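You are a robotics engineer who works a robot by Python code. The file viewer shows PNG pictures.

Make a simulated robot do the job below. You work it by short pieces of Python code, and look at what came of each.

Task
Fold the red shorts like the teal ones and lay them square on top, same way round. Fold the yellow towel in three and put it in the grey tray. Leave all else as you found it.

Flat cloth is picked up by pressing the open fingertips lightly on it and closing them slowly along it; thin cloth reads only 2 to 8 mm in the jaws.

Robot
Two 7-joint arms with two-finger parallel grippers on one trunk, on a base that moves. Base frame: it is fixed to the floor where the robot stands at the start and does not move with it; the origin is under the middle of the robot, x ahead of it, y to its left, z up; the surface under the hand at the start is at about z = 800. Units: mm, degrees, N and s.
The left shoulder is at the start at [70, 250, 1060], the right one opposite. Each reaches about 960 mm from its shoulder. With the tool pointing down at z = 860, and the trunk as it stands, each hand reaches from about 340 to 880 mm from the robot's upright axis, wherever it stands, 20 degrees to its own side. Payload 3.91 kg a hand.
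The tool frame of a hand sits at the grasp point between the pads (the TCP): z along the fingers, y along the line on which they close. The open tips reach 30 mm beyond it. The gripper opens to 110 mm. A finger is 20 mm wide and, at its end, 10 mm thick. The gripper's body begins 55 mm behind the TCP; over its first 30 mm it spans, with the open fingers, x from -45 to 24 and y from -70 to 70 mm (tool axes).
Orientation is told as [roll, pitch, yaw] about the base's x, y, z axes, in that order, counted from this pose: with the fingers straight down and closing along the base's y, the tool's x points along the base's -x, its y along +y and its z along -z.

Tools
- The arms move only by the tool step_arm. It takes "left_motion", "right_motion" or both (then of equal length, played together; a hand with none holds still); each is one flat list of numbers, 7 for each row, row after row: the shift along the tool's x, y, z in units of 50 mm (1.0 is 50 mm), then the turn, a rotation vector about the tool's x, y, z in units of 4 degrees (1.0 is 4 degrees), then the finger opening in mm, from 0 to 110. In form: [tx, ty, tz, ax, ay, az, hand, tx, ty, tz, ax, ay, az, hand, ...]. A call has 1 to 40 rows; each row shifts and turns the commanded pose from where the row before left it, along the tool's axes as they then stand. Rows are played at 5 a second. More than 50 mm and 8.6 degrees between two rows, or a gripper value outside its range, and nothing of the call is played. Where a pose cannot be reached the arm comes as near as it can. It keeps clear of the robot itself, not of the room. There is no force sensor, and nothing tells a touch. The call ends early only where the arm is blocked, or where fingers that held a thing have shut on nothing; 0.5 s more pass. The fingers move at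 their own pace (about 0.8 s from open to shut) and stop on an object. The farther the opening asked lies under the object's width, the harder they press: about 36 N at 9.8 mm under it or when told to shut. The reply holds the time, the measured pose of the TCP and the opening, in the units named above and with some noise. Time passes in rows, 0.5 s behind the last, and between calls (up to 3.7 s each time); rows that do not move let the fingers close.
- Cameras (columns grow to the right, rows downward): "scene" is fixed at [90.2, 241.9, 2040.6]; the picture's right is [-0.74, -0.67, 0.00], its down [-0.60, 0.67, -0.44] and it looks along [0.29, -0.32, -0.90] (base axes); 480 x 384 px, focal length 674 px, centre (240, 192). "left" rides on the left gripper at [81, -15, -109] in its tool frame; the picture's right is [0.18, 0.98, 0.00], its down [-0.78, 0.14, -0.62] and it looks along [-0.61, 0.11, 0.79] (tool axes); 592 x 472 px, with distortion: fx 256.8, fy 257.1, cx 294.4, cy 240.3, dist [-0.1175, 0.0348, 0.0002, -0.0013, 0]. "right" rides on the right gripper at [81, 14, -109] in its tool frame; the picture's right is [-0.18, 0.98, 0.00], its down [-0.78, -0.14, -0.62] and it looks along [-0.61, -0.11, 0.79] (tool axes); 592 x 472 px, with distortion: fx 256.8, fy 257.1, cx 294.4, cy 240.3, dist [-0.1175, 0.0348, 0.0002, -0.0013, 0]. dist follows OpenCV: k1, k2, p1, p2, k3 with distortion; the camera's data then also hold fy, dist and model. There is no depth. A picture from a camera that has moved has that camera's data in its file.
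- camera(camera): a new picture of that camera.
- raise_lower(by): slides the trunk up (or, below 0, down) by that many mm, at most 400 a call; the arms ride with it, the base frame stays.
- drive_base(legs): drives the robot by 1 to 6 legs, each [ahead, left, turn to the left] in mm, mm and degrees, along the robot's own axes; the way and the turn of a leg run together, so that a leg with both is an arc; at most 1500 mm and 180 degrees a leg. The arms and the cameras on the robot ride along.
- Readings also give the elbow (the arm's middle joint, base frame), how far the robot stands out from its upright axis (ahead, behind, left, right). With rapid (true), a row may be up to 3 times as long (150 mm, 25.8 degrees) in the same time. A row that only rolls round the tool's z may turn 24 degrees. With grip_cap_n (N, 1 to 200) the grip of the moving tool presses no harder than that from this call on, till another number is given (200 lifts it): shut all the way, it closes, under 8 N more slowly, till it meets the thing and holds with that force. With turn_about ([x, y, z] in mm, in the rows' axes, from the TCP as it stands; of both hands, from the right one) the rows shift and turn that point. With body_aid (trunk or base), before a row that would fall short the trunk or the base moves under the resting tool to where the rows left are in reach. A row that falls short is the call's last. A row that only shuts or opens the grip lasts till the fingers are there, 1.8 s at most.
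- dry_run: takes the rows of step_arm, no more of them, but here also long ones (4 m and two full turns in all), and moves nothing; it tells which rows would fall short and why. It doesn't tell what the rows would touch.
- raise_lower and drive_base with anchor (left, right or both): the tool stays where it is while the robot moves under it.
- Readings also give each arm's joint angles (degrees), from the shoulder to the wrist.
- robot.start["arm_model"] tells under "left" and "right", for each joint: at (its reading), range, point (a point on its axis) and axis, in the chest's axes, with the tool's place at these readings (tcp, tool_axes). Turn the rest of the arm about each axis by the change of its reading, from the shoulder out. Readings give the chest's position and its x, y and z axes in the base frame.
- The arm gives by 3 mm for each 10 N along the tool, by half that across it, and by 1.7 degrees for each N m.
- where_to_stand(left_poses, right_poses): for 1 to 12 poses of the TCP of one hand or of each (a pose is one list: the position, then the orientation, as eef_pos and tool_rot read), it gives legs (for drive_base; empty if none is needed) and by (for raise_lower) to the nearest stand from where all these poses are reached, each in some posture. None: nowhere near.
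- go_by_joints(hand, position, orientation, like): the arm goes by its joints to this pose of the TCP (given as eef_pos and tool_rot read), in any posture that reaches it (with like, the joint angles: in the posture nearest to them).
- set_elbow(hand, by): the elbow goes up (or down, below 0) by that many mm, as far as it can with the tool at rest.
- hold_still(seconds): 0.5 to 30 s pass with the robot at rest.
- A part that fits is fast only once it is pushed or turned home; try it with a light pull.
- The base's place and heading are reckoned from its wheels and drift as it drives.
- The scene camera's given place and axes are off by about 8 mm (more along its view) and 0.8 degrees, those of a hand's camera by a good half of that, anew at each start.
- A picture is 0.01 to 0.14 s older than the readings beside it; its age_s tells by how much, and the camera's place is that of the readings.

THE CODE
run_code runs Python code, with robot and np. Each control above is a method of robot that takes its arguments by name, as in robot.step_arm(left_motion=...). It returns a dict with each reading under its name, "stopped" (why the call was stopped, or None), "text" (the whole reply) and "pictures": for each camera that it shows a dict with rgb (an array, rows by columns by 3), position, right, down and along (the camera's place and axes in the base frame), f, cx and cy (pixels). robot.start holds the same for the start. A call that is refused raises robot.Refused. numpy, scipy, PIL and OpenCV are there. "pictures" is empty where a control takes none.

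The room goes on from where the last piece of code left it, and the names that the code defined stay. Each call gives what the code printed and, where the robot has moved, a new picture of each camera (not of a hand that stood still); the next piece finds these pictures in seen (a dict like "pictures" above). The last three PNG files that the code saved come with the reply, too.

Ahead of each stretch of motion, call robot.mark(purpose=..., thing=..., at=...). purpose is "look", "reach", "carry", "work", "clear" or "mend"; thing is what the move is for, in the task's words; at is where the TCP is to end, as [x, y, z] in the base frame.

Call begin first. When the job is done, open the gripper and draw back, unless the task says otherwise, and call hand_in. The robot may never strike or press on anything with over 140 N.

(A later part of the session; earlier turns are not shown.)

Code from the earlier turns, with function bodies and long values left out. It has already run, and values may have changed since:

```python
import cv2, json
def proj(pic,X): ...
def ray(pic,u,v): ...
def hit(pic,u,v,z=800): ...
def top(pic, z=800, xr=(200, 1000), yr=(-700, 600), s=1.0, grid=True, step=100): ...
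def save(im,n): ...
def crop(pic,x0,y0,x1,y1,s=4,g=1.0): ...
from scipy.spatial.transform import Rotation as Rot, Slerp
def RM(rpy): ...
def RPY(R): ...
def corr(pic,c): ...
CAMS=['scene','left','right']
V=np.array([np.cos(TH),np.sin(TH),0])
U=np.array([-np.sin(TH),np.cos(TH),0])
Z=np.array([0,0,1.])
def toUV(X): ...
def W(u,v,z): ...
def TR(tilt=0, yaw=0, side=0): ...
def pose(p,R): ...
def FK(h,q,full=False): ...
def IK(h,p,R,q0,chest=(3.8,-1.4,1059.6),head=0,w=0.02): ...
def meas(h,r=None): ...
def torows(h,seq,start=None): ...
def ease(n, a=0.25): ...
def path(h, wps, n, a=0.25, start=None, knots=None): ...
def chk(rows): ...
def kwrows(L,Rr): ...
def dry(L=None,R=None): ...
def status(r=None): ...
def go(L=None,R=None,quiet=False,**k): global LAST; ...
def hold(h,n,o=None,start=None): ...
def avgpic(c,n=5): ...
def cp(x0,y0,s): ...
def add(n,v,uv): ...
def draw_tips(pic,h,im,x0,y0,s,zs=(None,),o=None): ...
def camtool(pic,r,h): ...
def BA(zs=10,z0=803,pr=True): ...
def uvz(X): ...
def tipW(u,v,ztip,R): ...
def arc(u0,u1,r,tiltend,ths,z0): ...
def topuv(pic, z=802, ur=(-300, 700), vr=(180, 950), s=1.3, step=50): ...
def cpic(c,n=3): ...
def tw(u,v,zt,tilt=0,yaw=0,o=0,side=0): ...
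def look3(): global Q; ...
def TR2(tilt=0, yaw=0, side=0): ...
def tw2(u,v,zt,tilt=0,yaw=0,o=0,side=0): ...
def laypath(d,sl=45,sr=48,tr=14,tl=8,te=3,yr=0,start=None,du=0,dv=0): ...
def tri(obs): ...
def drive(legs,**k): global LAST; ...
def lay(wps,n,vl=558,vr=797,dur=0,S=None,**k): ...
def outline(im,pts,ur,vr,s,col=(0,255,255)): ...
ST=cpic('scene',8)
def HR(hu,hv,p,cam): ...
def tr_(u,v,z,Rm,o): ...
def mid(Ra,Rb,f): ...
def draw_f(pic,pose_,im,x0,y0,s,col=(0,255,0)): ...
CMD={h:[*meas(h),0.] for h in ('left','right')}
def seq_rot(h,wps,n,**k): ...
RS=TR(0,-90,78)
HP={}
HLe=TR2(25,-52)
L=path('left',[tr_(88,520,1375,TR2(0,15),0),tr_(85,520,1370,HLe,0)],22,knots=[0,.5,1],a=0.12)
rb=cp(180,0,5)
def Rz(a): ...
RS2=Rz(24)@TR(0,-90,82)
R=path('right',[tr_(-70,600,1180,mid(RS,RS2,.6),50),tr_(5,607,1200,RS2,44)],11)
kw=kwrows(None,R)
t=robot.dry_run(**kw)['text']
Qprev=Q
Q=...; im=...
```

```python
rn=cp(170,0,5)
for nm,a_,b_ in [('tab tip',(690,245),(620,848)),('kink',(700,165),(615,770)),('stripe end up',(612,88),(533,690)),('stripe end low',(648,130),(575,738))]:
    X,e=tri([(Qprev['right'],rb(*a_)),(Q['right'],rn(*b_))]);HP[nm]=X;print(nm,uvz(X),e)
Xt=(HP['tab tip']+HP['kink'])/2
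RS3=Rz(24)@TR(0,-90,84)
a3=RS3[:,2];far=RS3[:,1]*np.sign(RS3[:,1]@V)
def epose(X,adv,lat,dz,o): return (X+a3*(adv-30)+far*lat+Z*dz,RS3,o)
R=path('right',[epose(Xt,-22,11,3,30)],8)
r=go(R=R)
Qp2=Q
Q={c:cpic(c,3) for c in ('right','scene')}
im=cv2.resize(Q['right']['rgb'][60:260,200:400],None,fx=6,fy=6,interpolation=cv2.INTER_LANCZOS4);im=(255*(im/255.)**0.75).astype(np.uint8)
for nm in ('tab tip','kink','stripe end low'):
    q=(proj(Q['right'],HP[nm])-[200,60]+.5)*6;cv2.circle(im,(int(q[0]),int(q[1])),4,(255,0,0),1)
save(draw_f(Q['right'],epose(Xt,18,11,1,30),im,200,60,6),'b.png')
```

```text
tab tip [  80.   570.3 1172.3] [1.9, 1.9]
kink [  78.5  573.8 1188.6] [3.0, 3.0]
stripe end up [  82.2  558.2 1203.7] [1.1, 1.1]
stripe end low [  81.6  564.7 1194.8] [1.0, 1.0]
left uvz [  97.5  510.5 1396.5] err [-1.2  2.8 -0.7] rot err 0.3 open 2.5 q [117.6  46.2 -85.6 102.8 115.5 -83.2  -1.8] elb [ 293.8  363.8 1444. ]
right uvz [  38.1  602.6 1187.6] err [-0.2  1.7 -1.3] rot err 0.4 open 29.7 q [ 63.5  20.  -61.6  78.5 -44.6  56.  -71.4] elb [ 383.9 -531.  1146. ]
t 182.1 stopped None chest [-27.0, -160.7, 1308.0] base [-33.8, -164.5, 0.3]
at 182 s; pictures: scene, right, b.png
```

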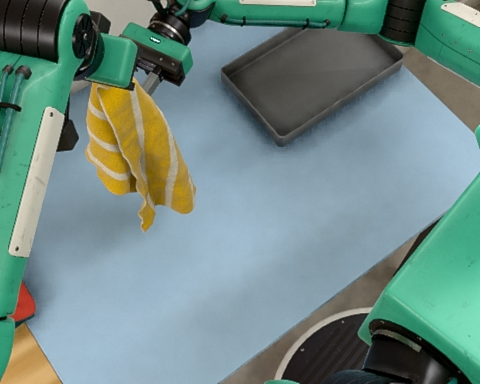

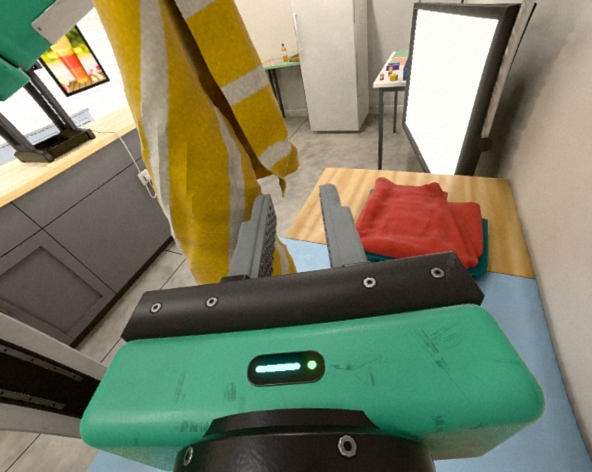

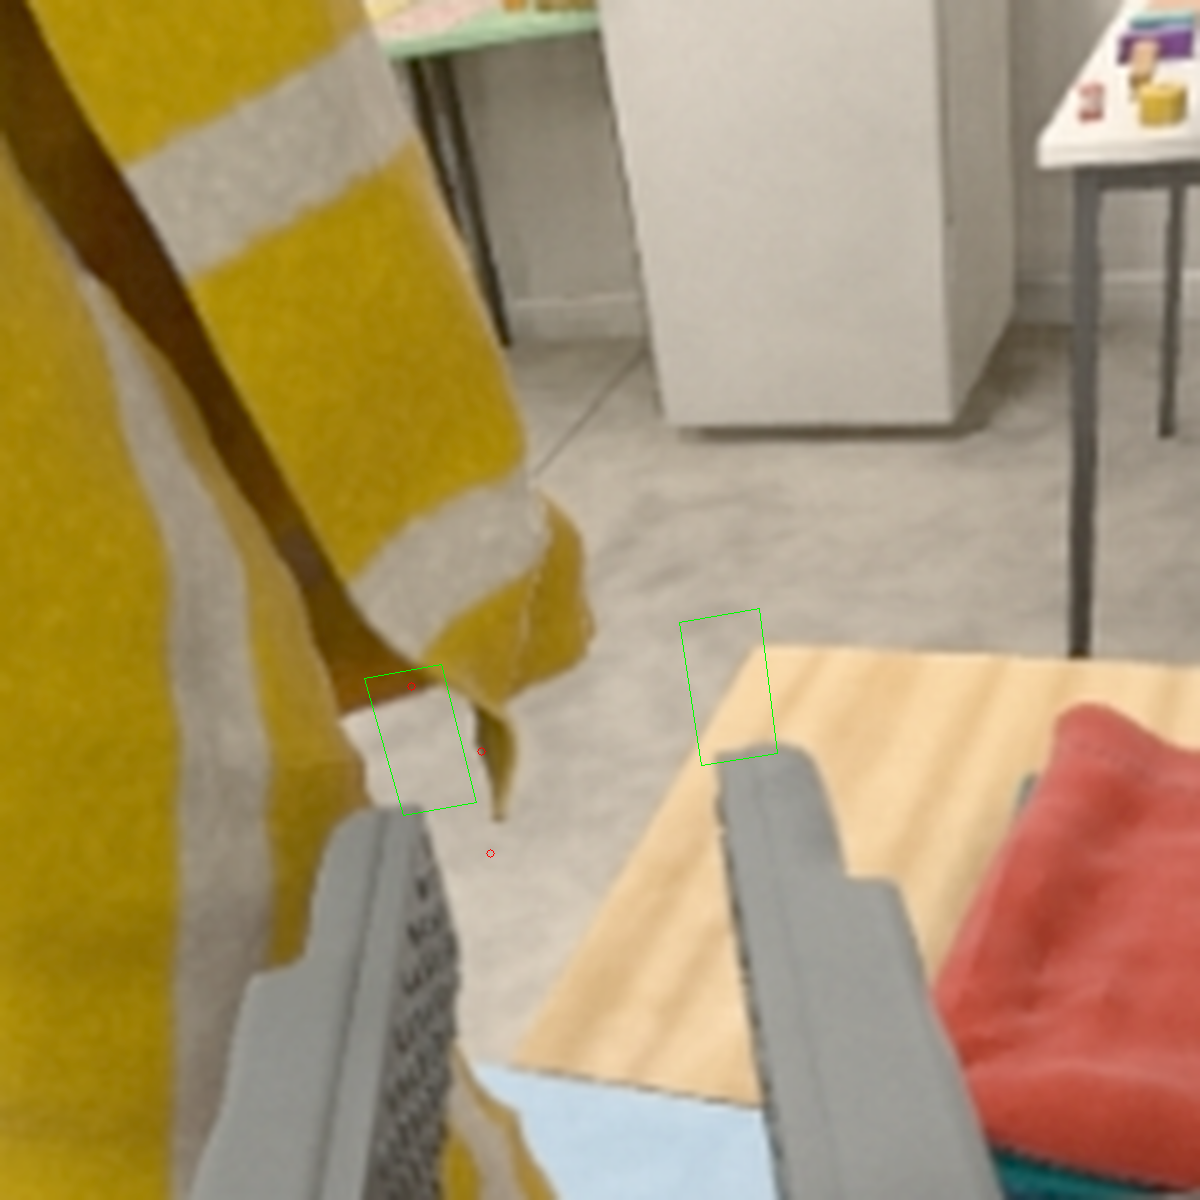

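```python
r6=cp(200,60,6)
for nm,a0_,a_,b_ in [('tab tip',(690,245),(620,848),(498,822)),('kink',(700,165),(615,770),(495,705)),('stripe end low',(648,130),(575,738),(420,660))]:
    X,e=tri([(Qp2['right'],rn(*a_)),(Q['right'],r6(*b_))]);X3,e3=tri([(Qprev['right'],rb(*a0_)),(Qp2['right'],rn(*a_)),(Q['right'],r6(*b_))]);HP[nm]=(X+X3)/2
    p,Rm=meas('right');print(nm,uvz(X),e,uvz(X3),e3,'tool',Rm.T@(HP[nm]-p))
print('far sign',np.sign(RS3[:,1]@V))
```

```text
tab tip [ 106.6  555.1 1155.8] [0.2, 0.2] [  83.   569.9 1172.1] [2.8, 1.9, 2.1] tool [-16.1 -13.5  70.3]
kink [ 124.3  548.3 1164. ] [0.4, 0.4] [  82.8  573.3 1188.6] [4.1, 2.8, 2.9] tool [ -2.8 -11.6  77.5]
stripe end low [ 106.8  549.7 1182. ] [0.3, 0.3] [  84.1  564.4 1194.8] [1.6, 1.3, 1.7] tool [  8.5 -18.3  70.4]
far sign 1.0
at 182 s; pictures: none, as the robot has not moved
```

```python
# stripe period from the flat part seen earlier under the left hand is about 48 mm; check with the hanging edge
def on_u(pic,uv,u_):
    o,d=ray(pic,*uv);return o+d*(u_-o@U)/(d@U)
for u_ in (70,80,90,100,110):
    A_=on_u(Q['right'],r6(122,170),u_);B_=on_u(Q['right'],r6(345,590),u_)
    A2=on_u(Qp2['right'],rn(400,412),u_);B2=on_u(Qp2['right'],rn(533,690),u_);A3=on_u(Qp2['right'],rn(247,72),u_)
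    print(u_,round(np.linalg.norm(A_-B_),1),round(np.linalg.norm(A2-B2),1),round(np.linalg.norm(A3-A2),1),uvz(B_),uvz(B2))
print('period, scene',np.linalg.norm(hit(ST,*cp(340,105,9)(618,1203),z=806)-hit(ST,*cp(340,105,9)(757,1052),z=806)),np.linalg.norm(hit(ST,*cp(340,105,9)(720,1085),z=806)-hit(ST,*cp(340,105,9)(855,935),z=808)))
n_=cpic('right',3)
a_=cv2.resize(Q['right']['rgb'][130:210,250:320],None,fx=8,fy=8,interpolation=cv2.INTER_LANCZOS4);b_=cv2.resize(n_['rgb'][130:210,250:320],None,fx=8,fy=8,interpolation=cv2.INTER_LANCZOS4)
save(np.hstack([a_,b_]),'b.png')
```

```text
70 43.1 45.9 44.1 [  70.   568.2 1213.8] [  70.   565.1 1210.9]
80 46.7 48.4 46.6 [  80.   560.8 1208.1] [  80.   559.1 1205.8]
90 50.3 51.0 49.1 [  90.   553.4 1202.3] [  90.   553.  1200.7]
100 53.9 53.6 51.6 [ 100.   546.  1196.6] [ 100.   547.  1195.6]
110 57.4 56.2 54.0 [ 110.   538.5 1190.8] [ 110.   541.  1190.5]
period, scene 50.24636779685151 49.29084762753738
at 182 s; pictures: b.png
```

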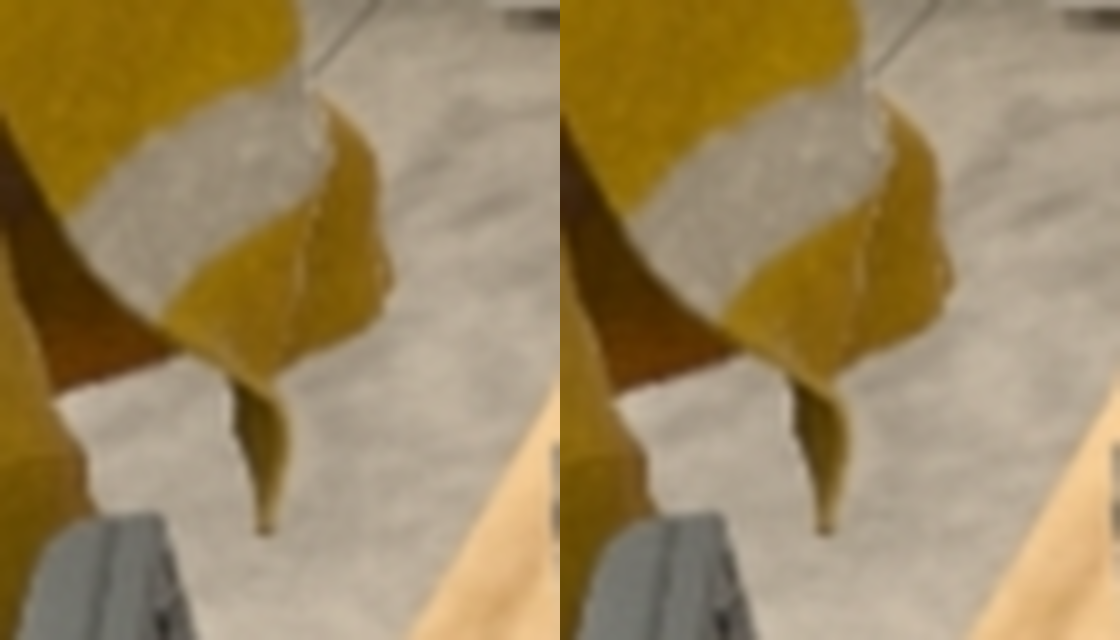

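```python
status()
pr=cpic('right',4); pl=cpic('left',3); ps=cpic('scene',3)
from PIL import Image
Image.fromarray(pr['rgb'].astype('uint8')).resize((1184,944),Image.LANCZOS).save('r.png')
Image.fromarray(pl['rgb'].astype('uint8')).resize((1184,944),Image.LANCZOS).save('l.png')
Image.fromarray(ps['rgb'].astype('uint8')).resize((1200,960),Image.LANCZOS).save('s.png')
```

```text
left uvz [  97.5  510.5 1396.5] err [-1.2  2.8 -0.7] rot err 0.3 open 2.5 q [117.6  46.2 -85.6 102.8 115.5 -83.2  -1.8] elb [ 293.8  363.8 1444. ]
right uvz [  38.1  602.6 1187.6] err [-0.2  1.7 -1.3] rot err 0.4 open 29.7 q [ 63.5  20.  -61.6  78.5 -44.6  56.  -71.4] elb [ 383.9 -531.  1146. ]
t 182.1 stopped None chest [-27.0, -160.7, 1308.0] base [-33.8, -164.5, 0.3]
at 182 s; pictures: r.png, l.png, s.png
```

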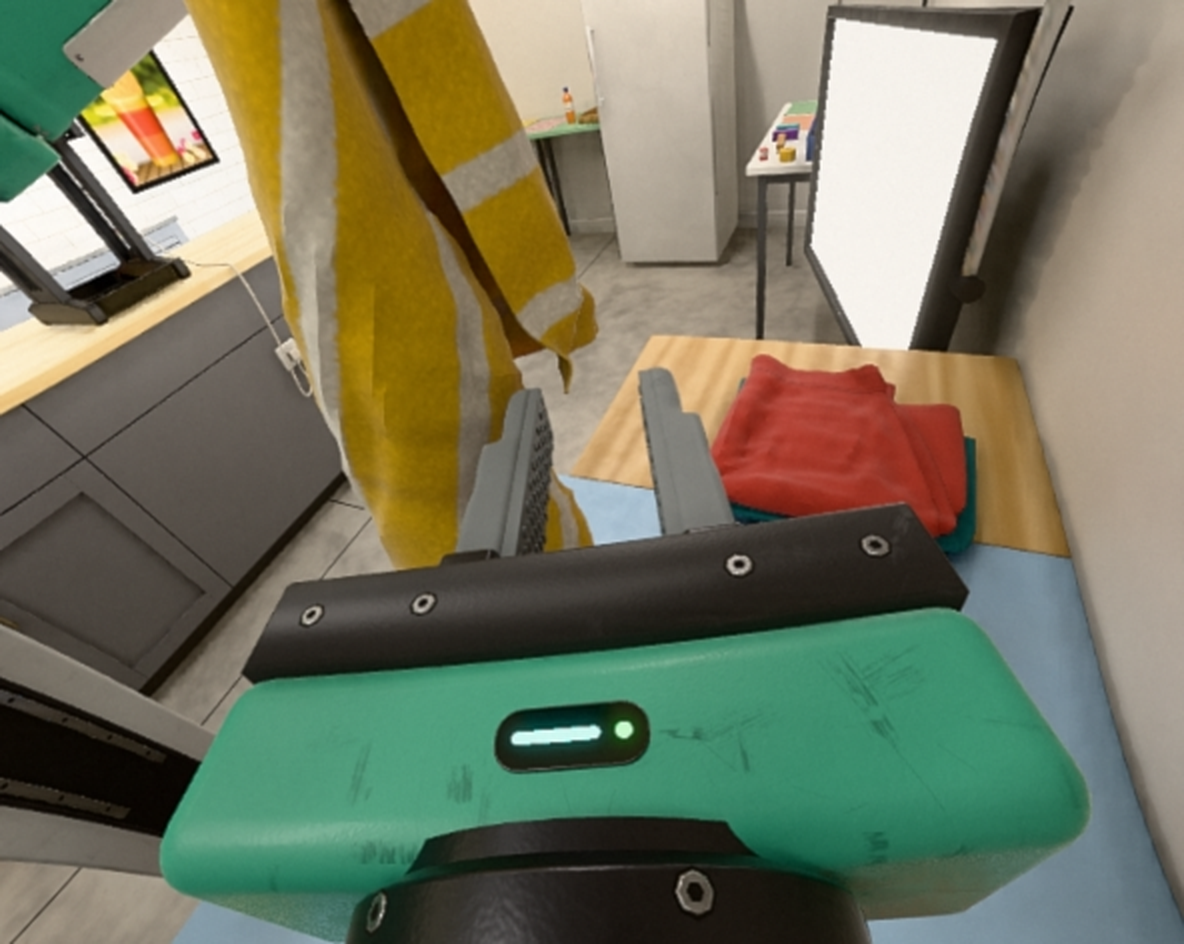

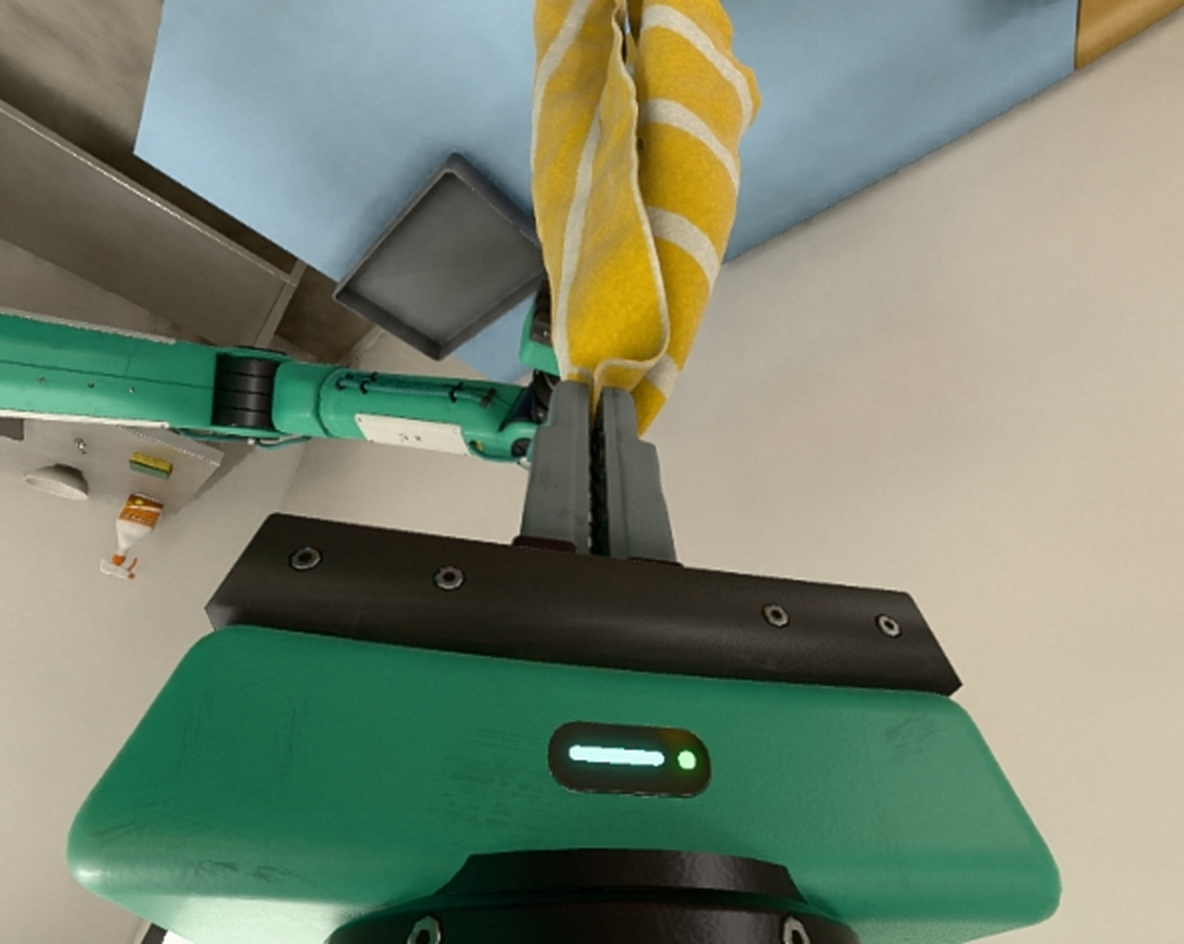

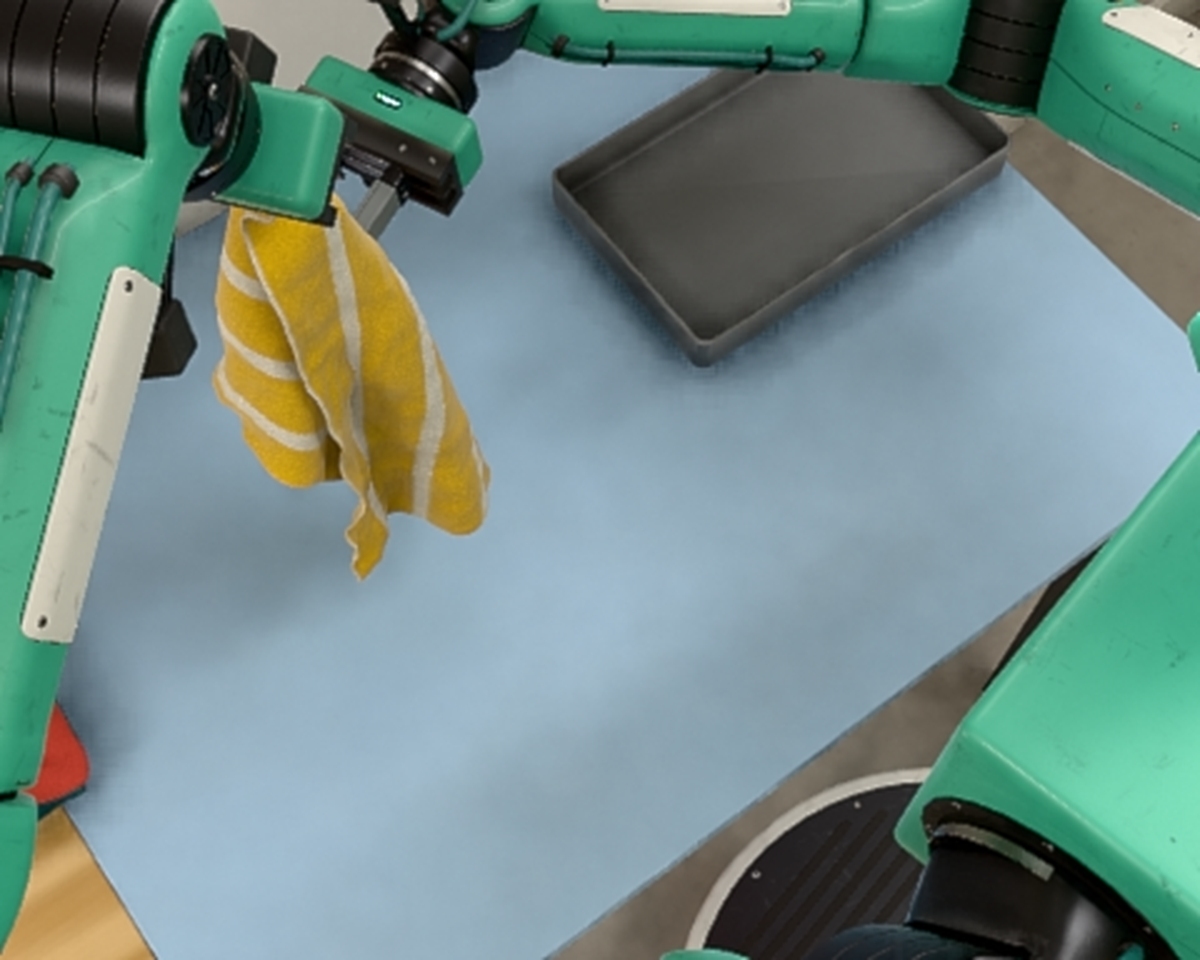

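```python
print(uvz(CMD['right'][0]+CMD['right'][1][:,2]*30), uvz(a3), uvz(far))
Xg=(W(87,568,1186)+W(88,566,1169))/2
pg=epose(Xg,19,11,2,30)
print('tip goal',uvz(pg[0]+pg[1][:,2]*30), 'delta along', (pg[0]-CMD['right'][0])@a3,(pg[0]-CMD['right'][0])@far,(pg[0]-CMD['right'][0])[2])
x0,y0,s=200,90,7
im=crop(pr,x0,y0,x0+160,y0+140,s,0.8)
draw_f(pr,(meas('right')[0],meas('right')[1],30),im,x0,y0,s,(255,0,0))
for f,c in [(0.5,(0,255,255)),(1,(0,255,0))]:
    pp=(CMD['right'][0]*(1-f)+pg[0]*f,RS3,30)
    draw_f(pr,pp,im,x0,y0,s,c)
for X in [W(87,568,1186),W(88,566,1169),W(87,555,1204)]:
    q=(proj(pr,X)-[x0,y0]+.5)*s-.5
    cv2.circle(im,tuple(q.round().astype(int)),5,(255,0,255),2)
save(im,'a.png')
```

```text
[  63.7  591.  1185.7] [ 0.9 -0.4 -0.1] [0.4 0.9 0. ]
tip goal [ 109.2  569.4 1177.5] delta along 50.95049473915659 -1.2563061078065412 -8.212506788498558
at 182 s; pictures: a.png
```

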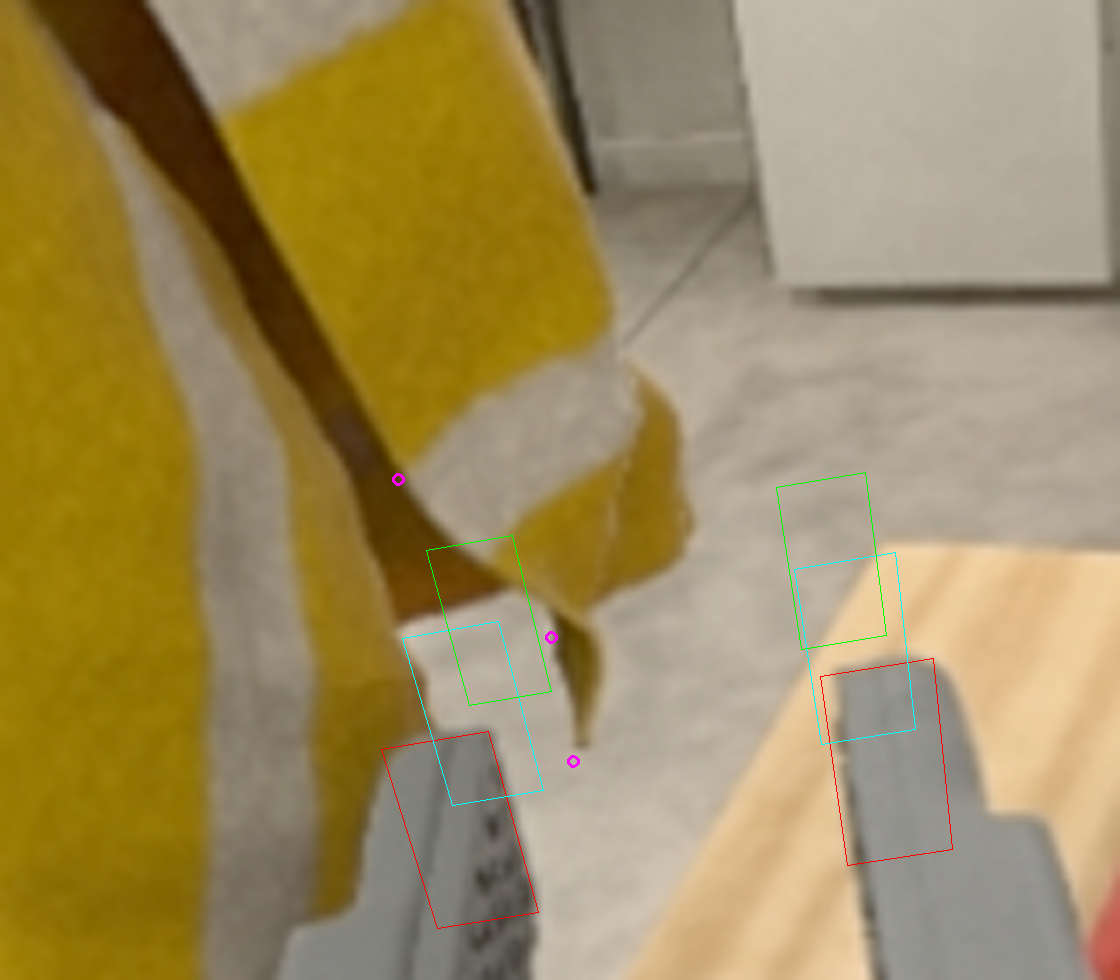

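```python
p0=CMD['right'][0]
pg=(p0+a3*46-Z*1.5-far*0.5,RS3,30)
print(uvz(pg[0]+pg[1][:,2]*30))
R=path('right',[pg],9)
print(robot.dry_run(**kwrows(None,R))['text'][:200])
robot.mark(purpose='reach',thing='yellow towel',at=[float(x) for x in pg[0]])
go(R=R)
pr=cpic('right',4)
im=crop(pr,200,60,380,240,6,0.8);save(im,'a.png')
```

```text
[ 105.3  571.9 1179.4]
every row is in reach
left uvz [  97.9  510.3 1396.2] err [-1.3  3.2 -1. ] rot err 0.3 open 2.5 q [117.6  46.2 -85.6 102.8 115.5 -83.2  -1.8] elb [ 293.8  363.8 1444. ]
right uvz [  80.   582.8 1180.5] err [-0.8  2.1 -2.1] rot err 0.3 open 29.7 q [ 63.4  15.8 -63.3  77.8 -46.7  52.4 -70.6] elb [ 391.  -502.  1142.3]
t 184.6 stopped None chest [-27.0, -160.4, 1308.0] base [-33.8, -164.5, 0.3]
at 185 s; pictures: scene, right, a.png
```

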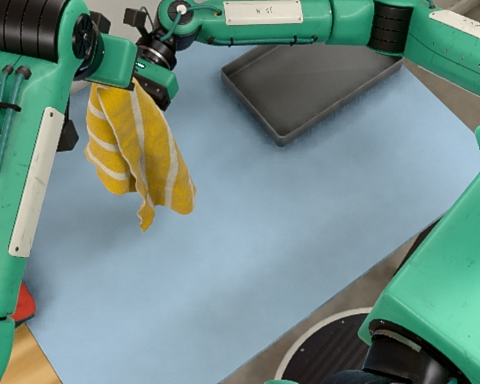

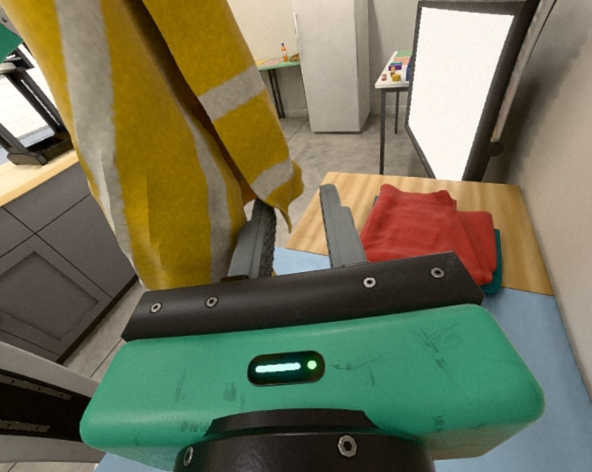

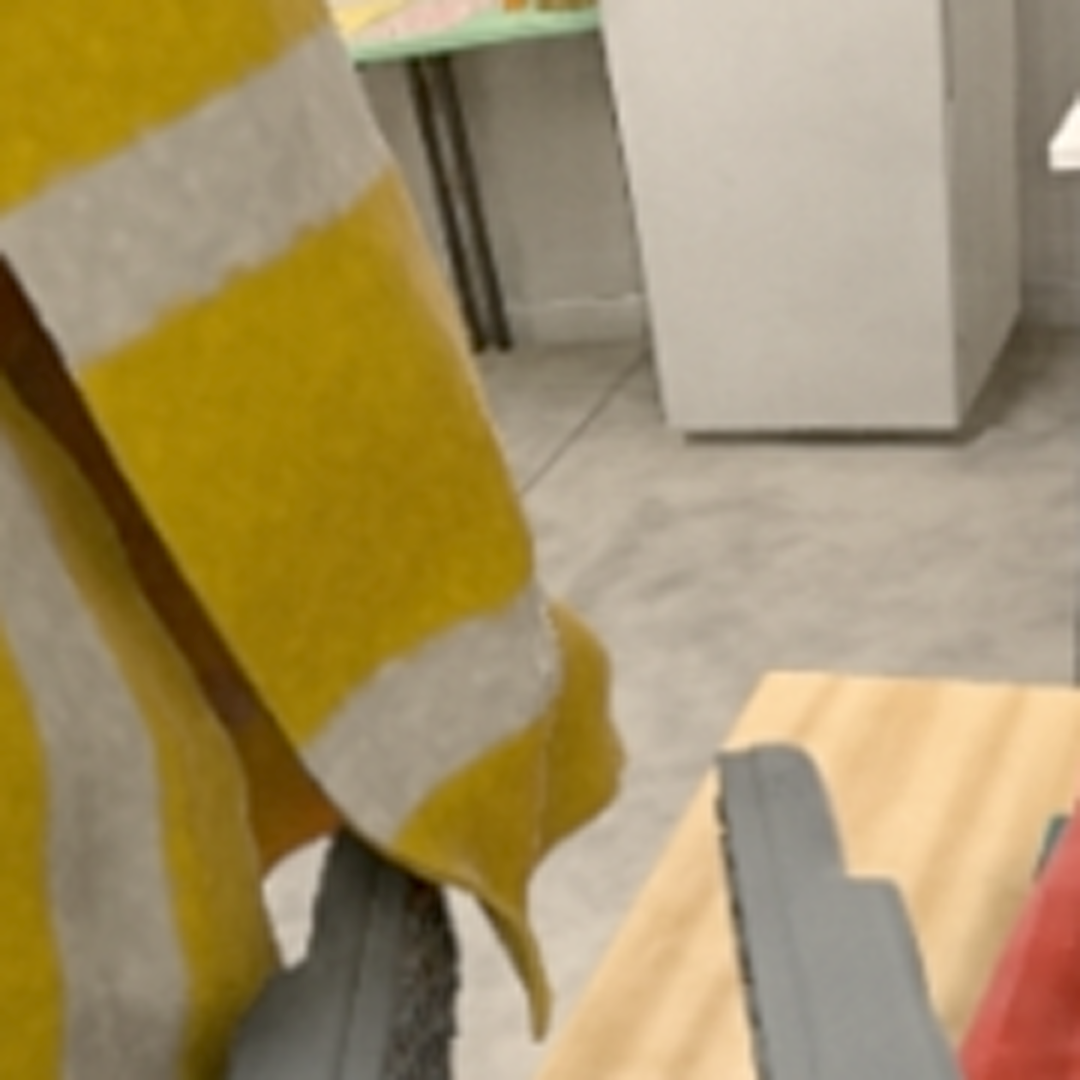

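```python
po=dict(pr); po['position']=np.array(pr['position'])+(W(38.1,602.6,1187.6)-W(80,582.8,1180.5))
A=cp(200,90,7);B=cp(200,60,6)
pm,Rm=meas('right')
for nm,a,b in [('tip',(582,745),(541,1040)),('kink',(550,603),(475,892)),('s5 lower',(492,556),(392,848)),('s5 upper',(408,472),(303,760)),('s4 lower',(220,122),(75,368))]:
    r=tri([(po,A(*a)),(pr,B(*b))])
    X=r[0] if isinstance(r,tuple) else r
    print(nm,uvz(X),'tool',(Rm.T@(X-pm)).round(1), r[1] if isinstance(r,tuple) else '')
```

```text
tip [  75.9  578.4 1181.8] tool [ 1.  -5.6 -2. ] [2.4, 2.4]
kink [  84.5  571.8 1191.8] tool [12.2 -8.3  7.3] [1.0, 1.0]
s5 lower [  81.3  567.7 1198.9] tool [ 19.1 -13.3   5.3] [0.2, 0.2]
s5 upper [  81.6  560.9 1207.6] tool [ 28.  -19.4   7.4] [0.4, 0.4]
s4 lower [  89.3  545.8 1239.3] tool [ 61.  -30.2  17.1] [0.2, 0.2]
at 185 s; pictures: none, as the robot has not moved
```

```python
p0=CMD['right'][0]
R=path('right',[(p0+Z*10-far*1,RS3,27),(p0+Z*14-far*8,RS3,0)],8,knots=[0,0.35,1])
R+=hold('right',2,0,start=R[-1])
print(robot.dry_run(**kwrows(None,R))['text'][:200])
robot.mark(purpose='reach',thing='yellow towel',at=[float(x) for x in R[-1][0]])
go(R=R)
pr=cpic('right',4)
im=crop(pr,200,60,380,260,5,0.8);save(im,'a.png')
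```

```text
every row is in reach
left uvz [  97.8  510.2 1396.2] err [-1.4  3.1 -1. ] rot err 0.3 open 2.5 q [117.6  46.2 -85.6 102.8 115.5 -83.2  -1.8] elb [ 293.8  363.8 1444. ]
right uvz [  76.   575.8 1194.7] err [-0.7  1.4 -1.9] rot err 0.4 open 1.9 q [ 64.2  16.8 -63.3  80.4 -47.   51.3 -68.3] elb [ 391. -509. 1147.]
t 187.0 stopped None chest [-27.0, -160.6, 1308.0] base [-33.8, -164.5, 0.3]
at 187 s; pictures: scene, right, a.png
```

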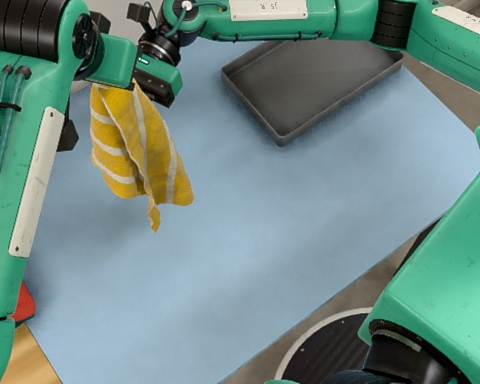

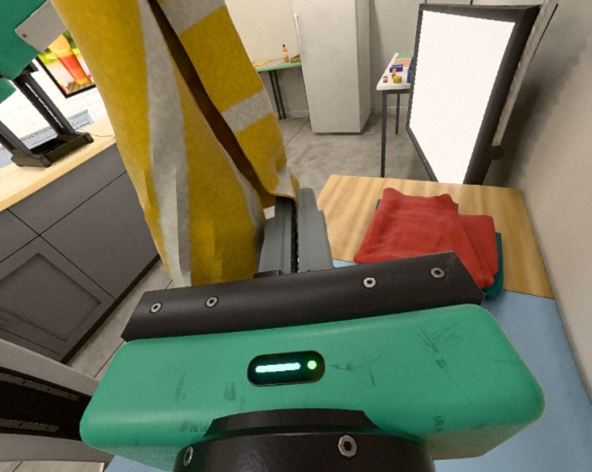

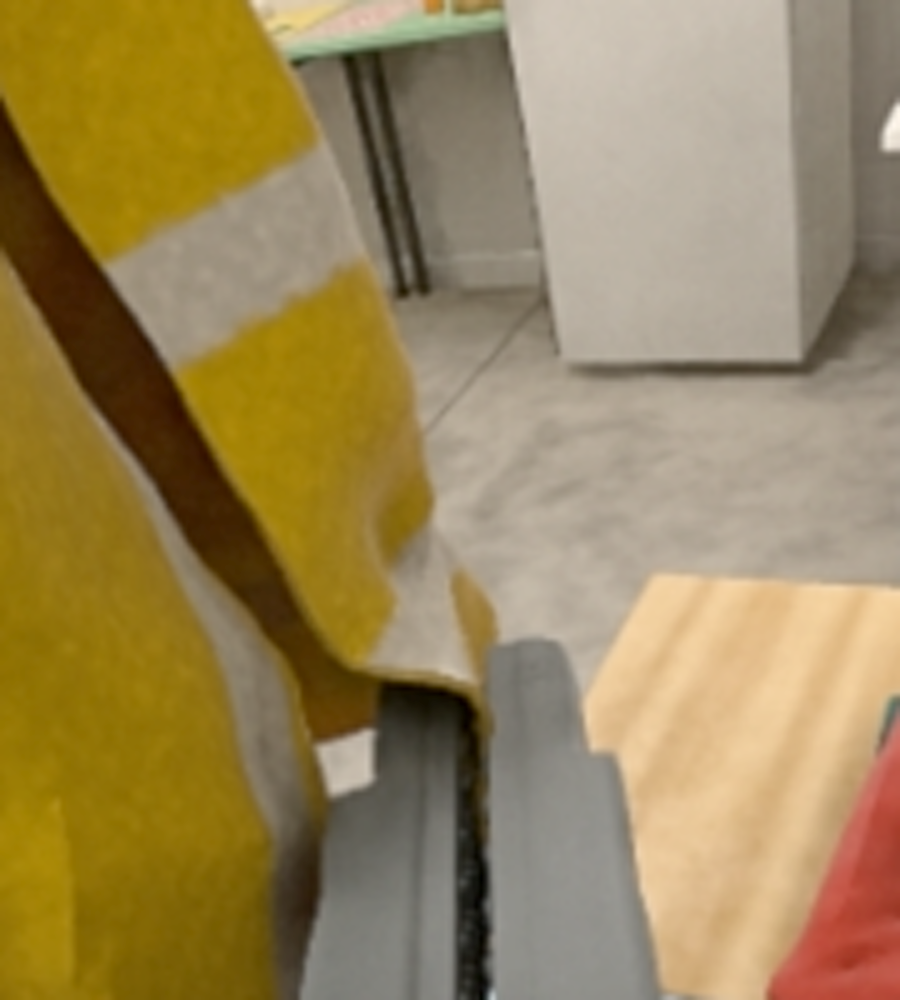

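```python
def tipof(p): return p[0]+p[1][:,2]*30
tl=uvz(tipof(CMD['left']));trr=uvz(tipof(CMD['right']));print(tl,trr,np.linalg.norm(np.array(tl)-trr))
RF=TR(0,-90,15)
LF=TR(0,-90,0)
Lw=[tr_(88,520,1360,mid(CMD['left'][1],LF,0.3),0),tr_(92,520,1335,mid(CMD['left'][1],LF,0.7),0),tr_(95,520,1300,LF,0)]
Rw=[tr_(30,575,1205,mid(RS3,RF,0.25),0),tr_(-50,555,1245,mid(RS3,RF,0.62),0),tr_(-95,520,1300,RF,0)]
n=20;kn=[0,0.33,0.67,1]
L=path('left',Lw,n,knots=kn);R=path('right',Rw,n,knots=kn)
print([round(np.linalg.norm(tipof(a)-tipof(b))) for a,b in zip(L,R)])
print(robot.dry_run(**kwrows(L,R))['text'][:900])
```

```text
[  85.  520. 1370.] [ 102.1  564.6 1193.4] 182.9314302739684
[183, 182, 182, 180, 178, 176, 175, 174, 173, 171, 171, 171, 172, 173, 176, 179, 183, 186, 189, 190]
every row is in reach
at 187 s; pictures: scene
```

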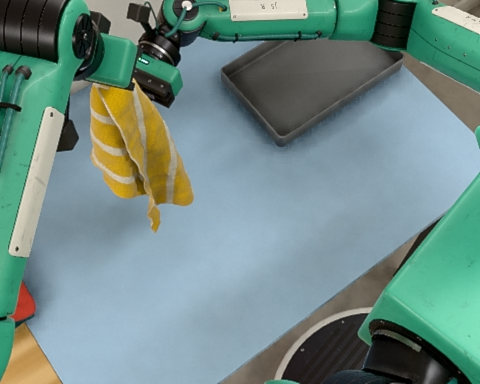

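```python
robot.mark(purpose='work',thing='yellow towel',at=[float(x) for x in R[-1][0]])
go(L,R)
Q={c:cpic(c) for c in CAMS}
save(crop(Q['scene'],40,0,360,300,3,0.9),'a.png');save(crop(Q['left'],100,0,500,300,3,0.8),'b.png');save(crop(Q['right'],100,0,500,300,3,0.8),'c.png')
```

```text
left uvz [  96.4  518.6 1329.5] err [-1.1  1.6 -0.5] rot err 0.5 open 2.5 q [ 114.5   36.1  -91.    97.7  111.4 -100.   -37.7] elb [ 341.1  309.  1446.9]
right uvz [-102.6  519.  1327.7] err [-1.   0.4 -1.3] rot err 0.5 open 1.9 q [113.6  30.7 -88.  103.7 -66.1  83.9  -3.2] elb [ 363.  -598.  1451.2]
t 191.5 stopped None chest [-27.3, -161.4, 1308.6] base [-33.8, -164.5, 0.3]
at 192 s; pictures: scene, right, left, a.png, b.png, c.png
```

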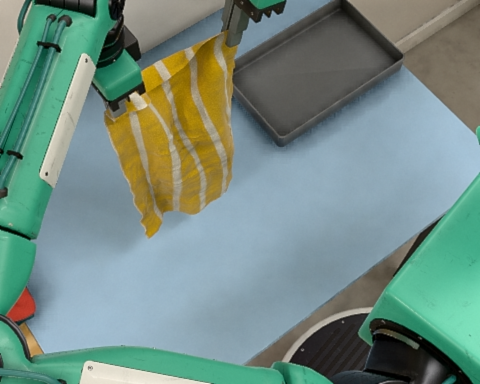

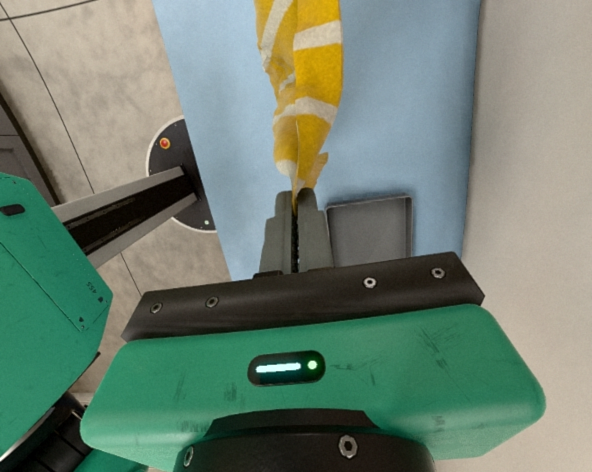

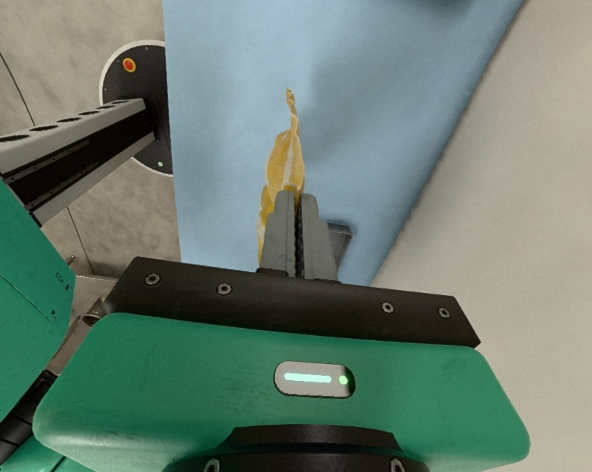

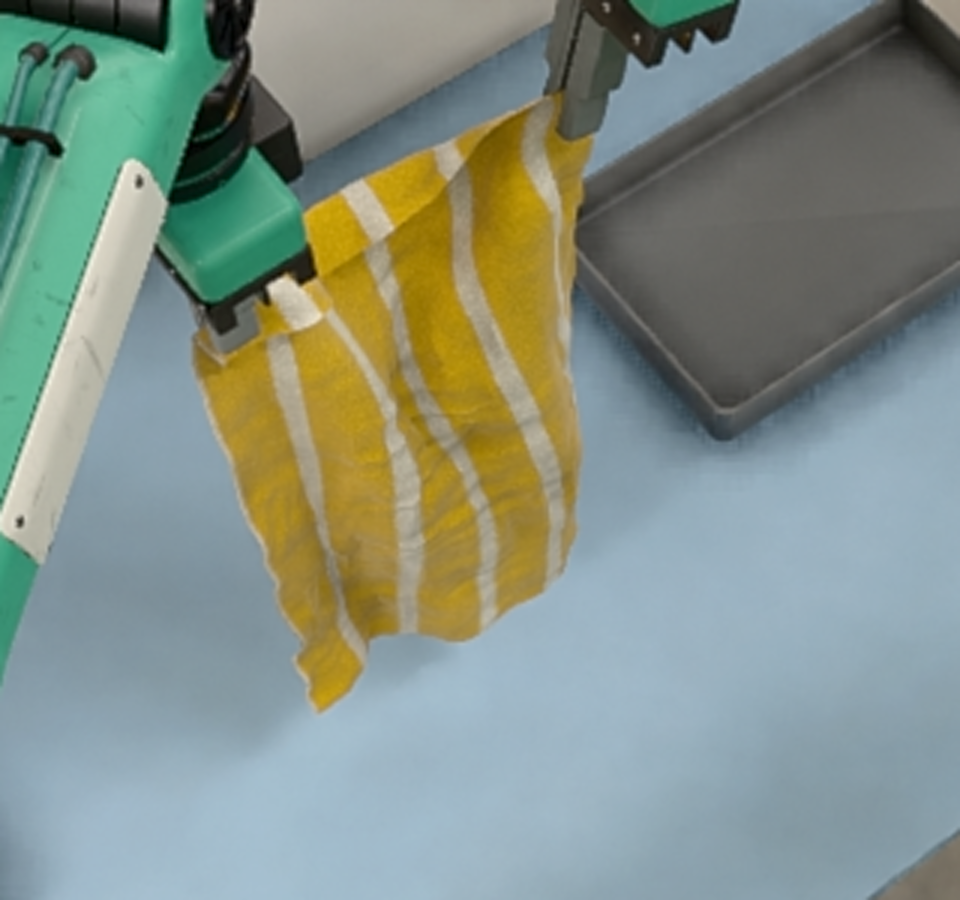

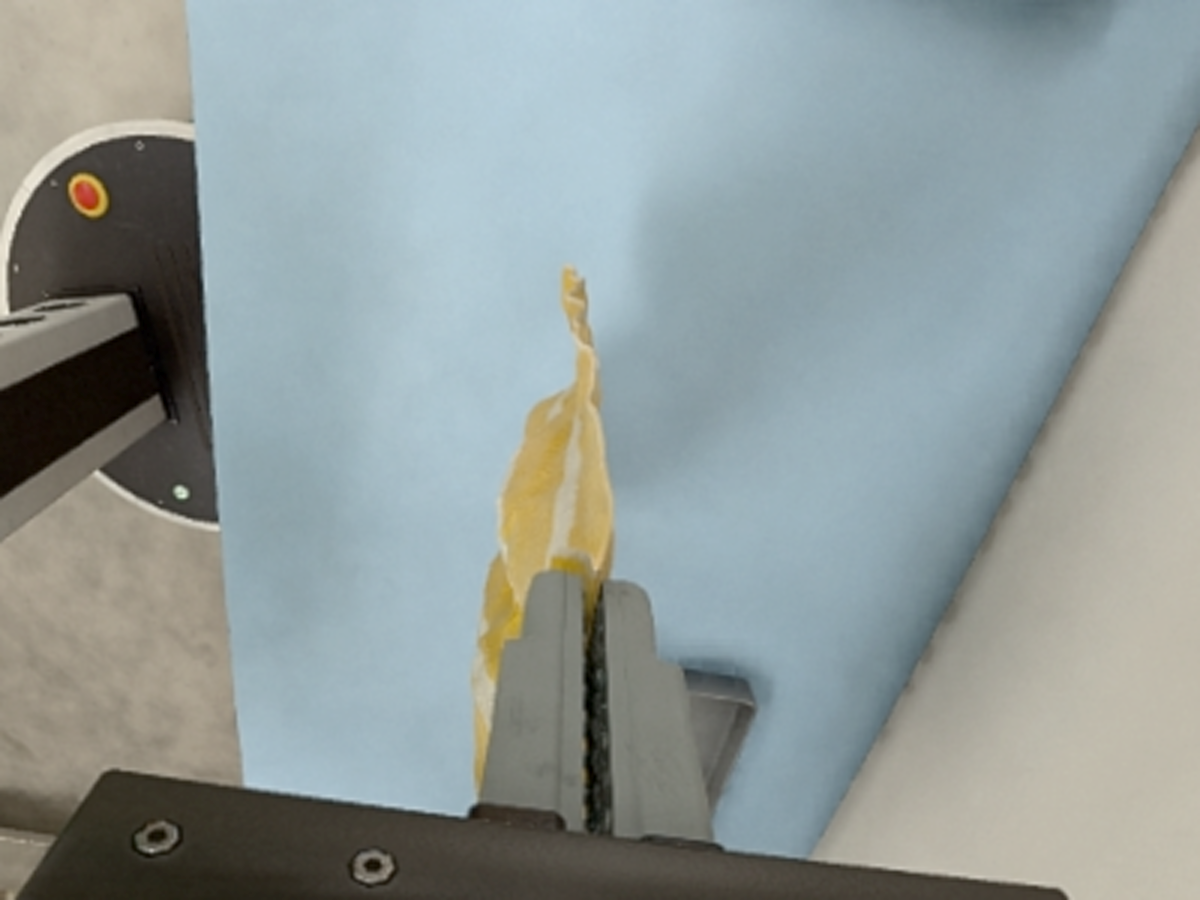

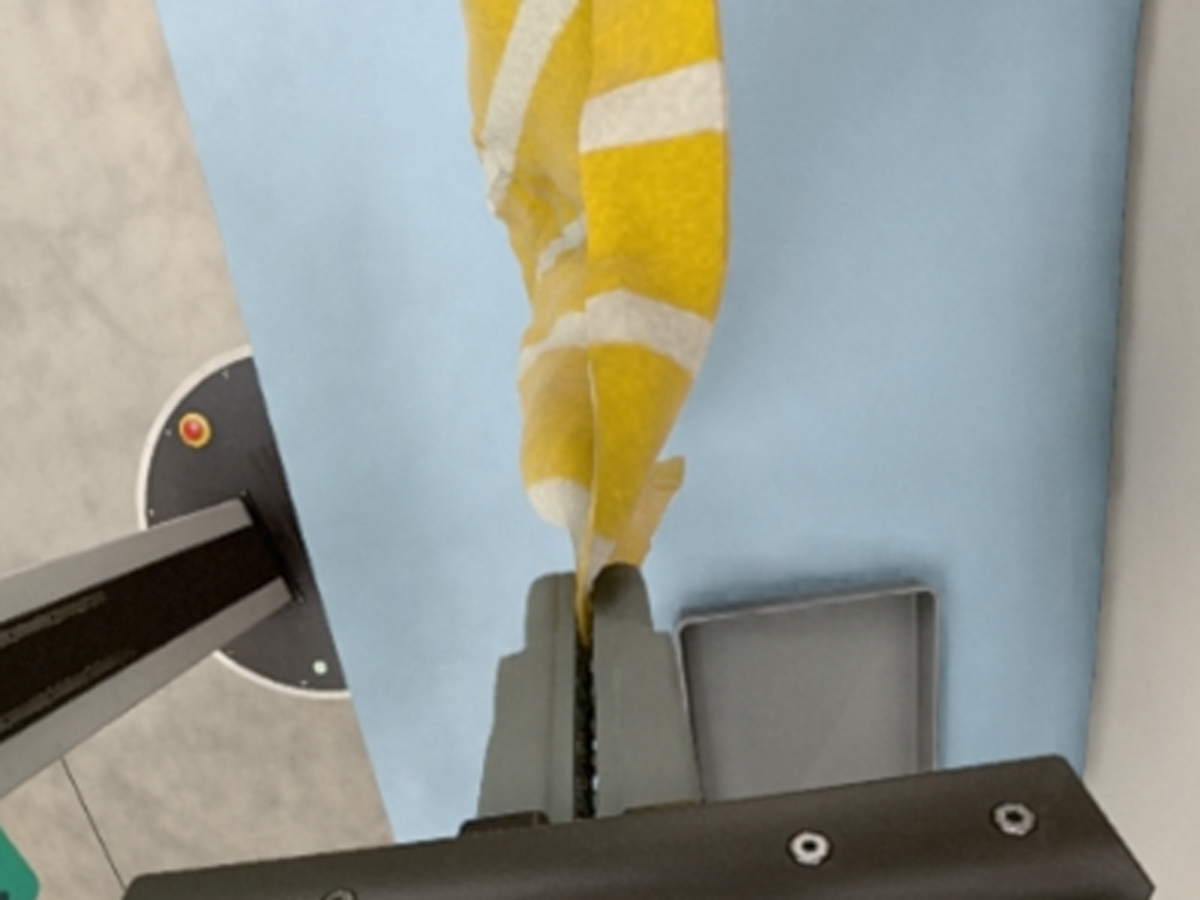

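```python
def frontuz(pic,v=520,ur=(-200,200),zr=(830,1380),s=2,step=50):
    Wd=int((ur[1]-ur[0])*s);H=int((zr[1]-zr[0])*s)
    uu=ur[1]-np.arange(Wd)/s;zz=zr[1]-np.arange(H)/s
    X=uu[None,:,None]*U+v*V+zz[:,None,None]*Z
    uv=proj(pic,X).astype(np.float32)
    im=cv2.remap(np.ascontiguousarray(pic['rgb']),uv[...,0],uv[...,1],cv2.INTER_CUBIC)
    ov=im.copy()
    zs=range(int(np.ceil(zr[0]/step)*step),int(zr[1])+1,step);us=range(int(np.ceil(ur[0]/step)*step),int(ur[1])+1,step)
    for x in zs: cv2.line(ov,(0,int((zr[1]-x)*s)),(Wd,int((zr[1]-x)*s)),(255,255,255),1)
    for y in us: cv2.line(ov,(int((ur[1]-y)*s),0),(int((ur[1]-y)*s),H),(255,255,255),1)
    im=cv2.addWeighted(im,0.75,ov,0.25,0)
    for x in zs: cv2.putText(im,str(x),(2,int((zr[1]-x)*s)-2),0,0.4,(255,0,0),1)
    for y in us: cv2.putText(im,str(y),(int((ur[1]-y)*s)+2,H-4),0,0.4,(255,0,0),1)
    return im
Qs=cpic('scene',8)
save(frontuz(Qs),'a.png')
save(crop(Qs,90,10,260,150,7,0.9),'b.png')
A=cp(40,0,3);B=cp(100,0,3)
r=tri([(Q['scene'],A(319,711)),(Q['left'],B(570,267))]);print(uvz(r[0]),r[1])
r=tri([(Q['scene'],A(566,568)),(Q['right'],B(683,458))]);print(uvz(r[0]),r[1])
print(uvz(Qs['position']))
```

```text
[114.2 506.6 895.9] [1.1, 1.1]
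[-128.9  579.6  675. ] [1.3, 1.3]
[ 257.3   38.1 2049.6]
at 194 s; pictures: a.png, b.png
```

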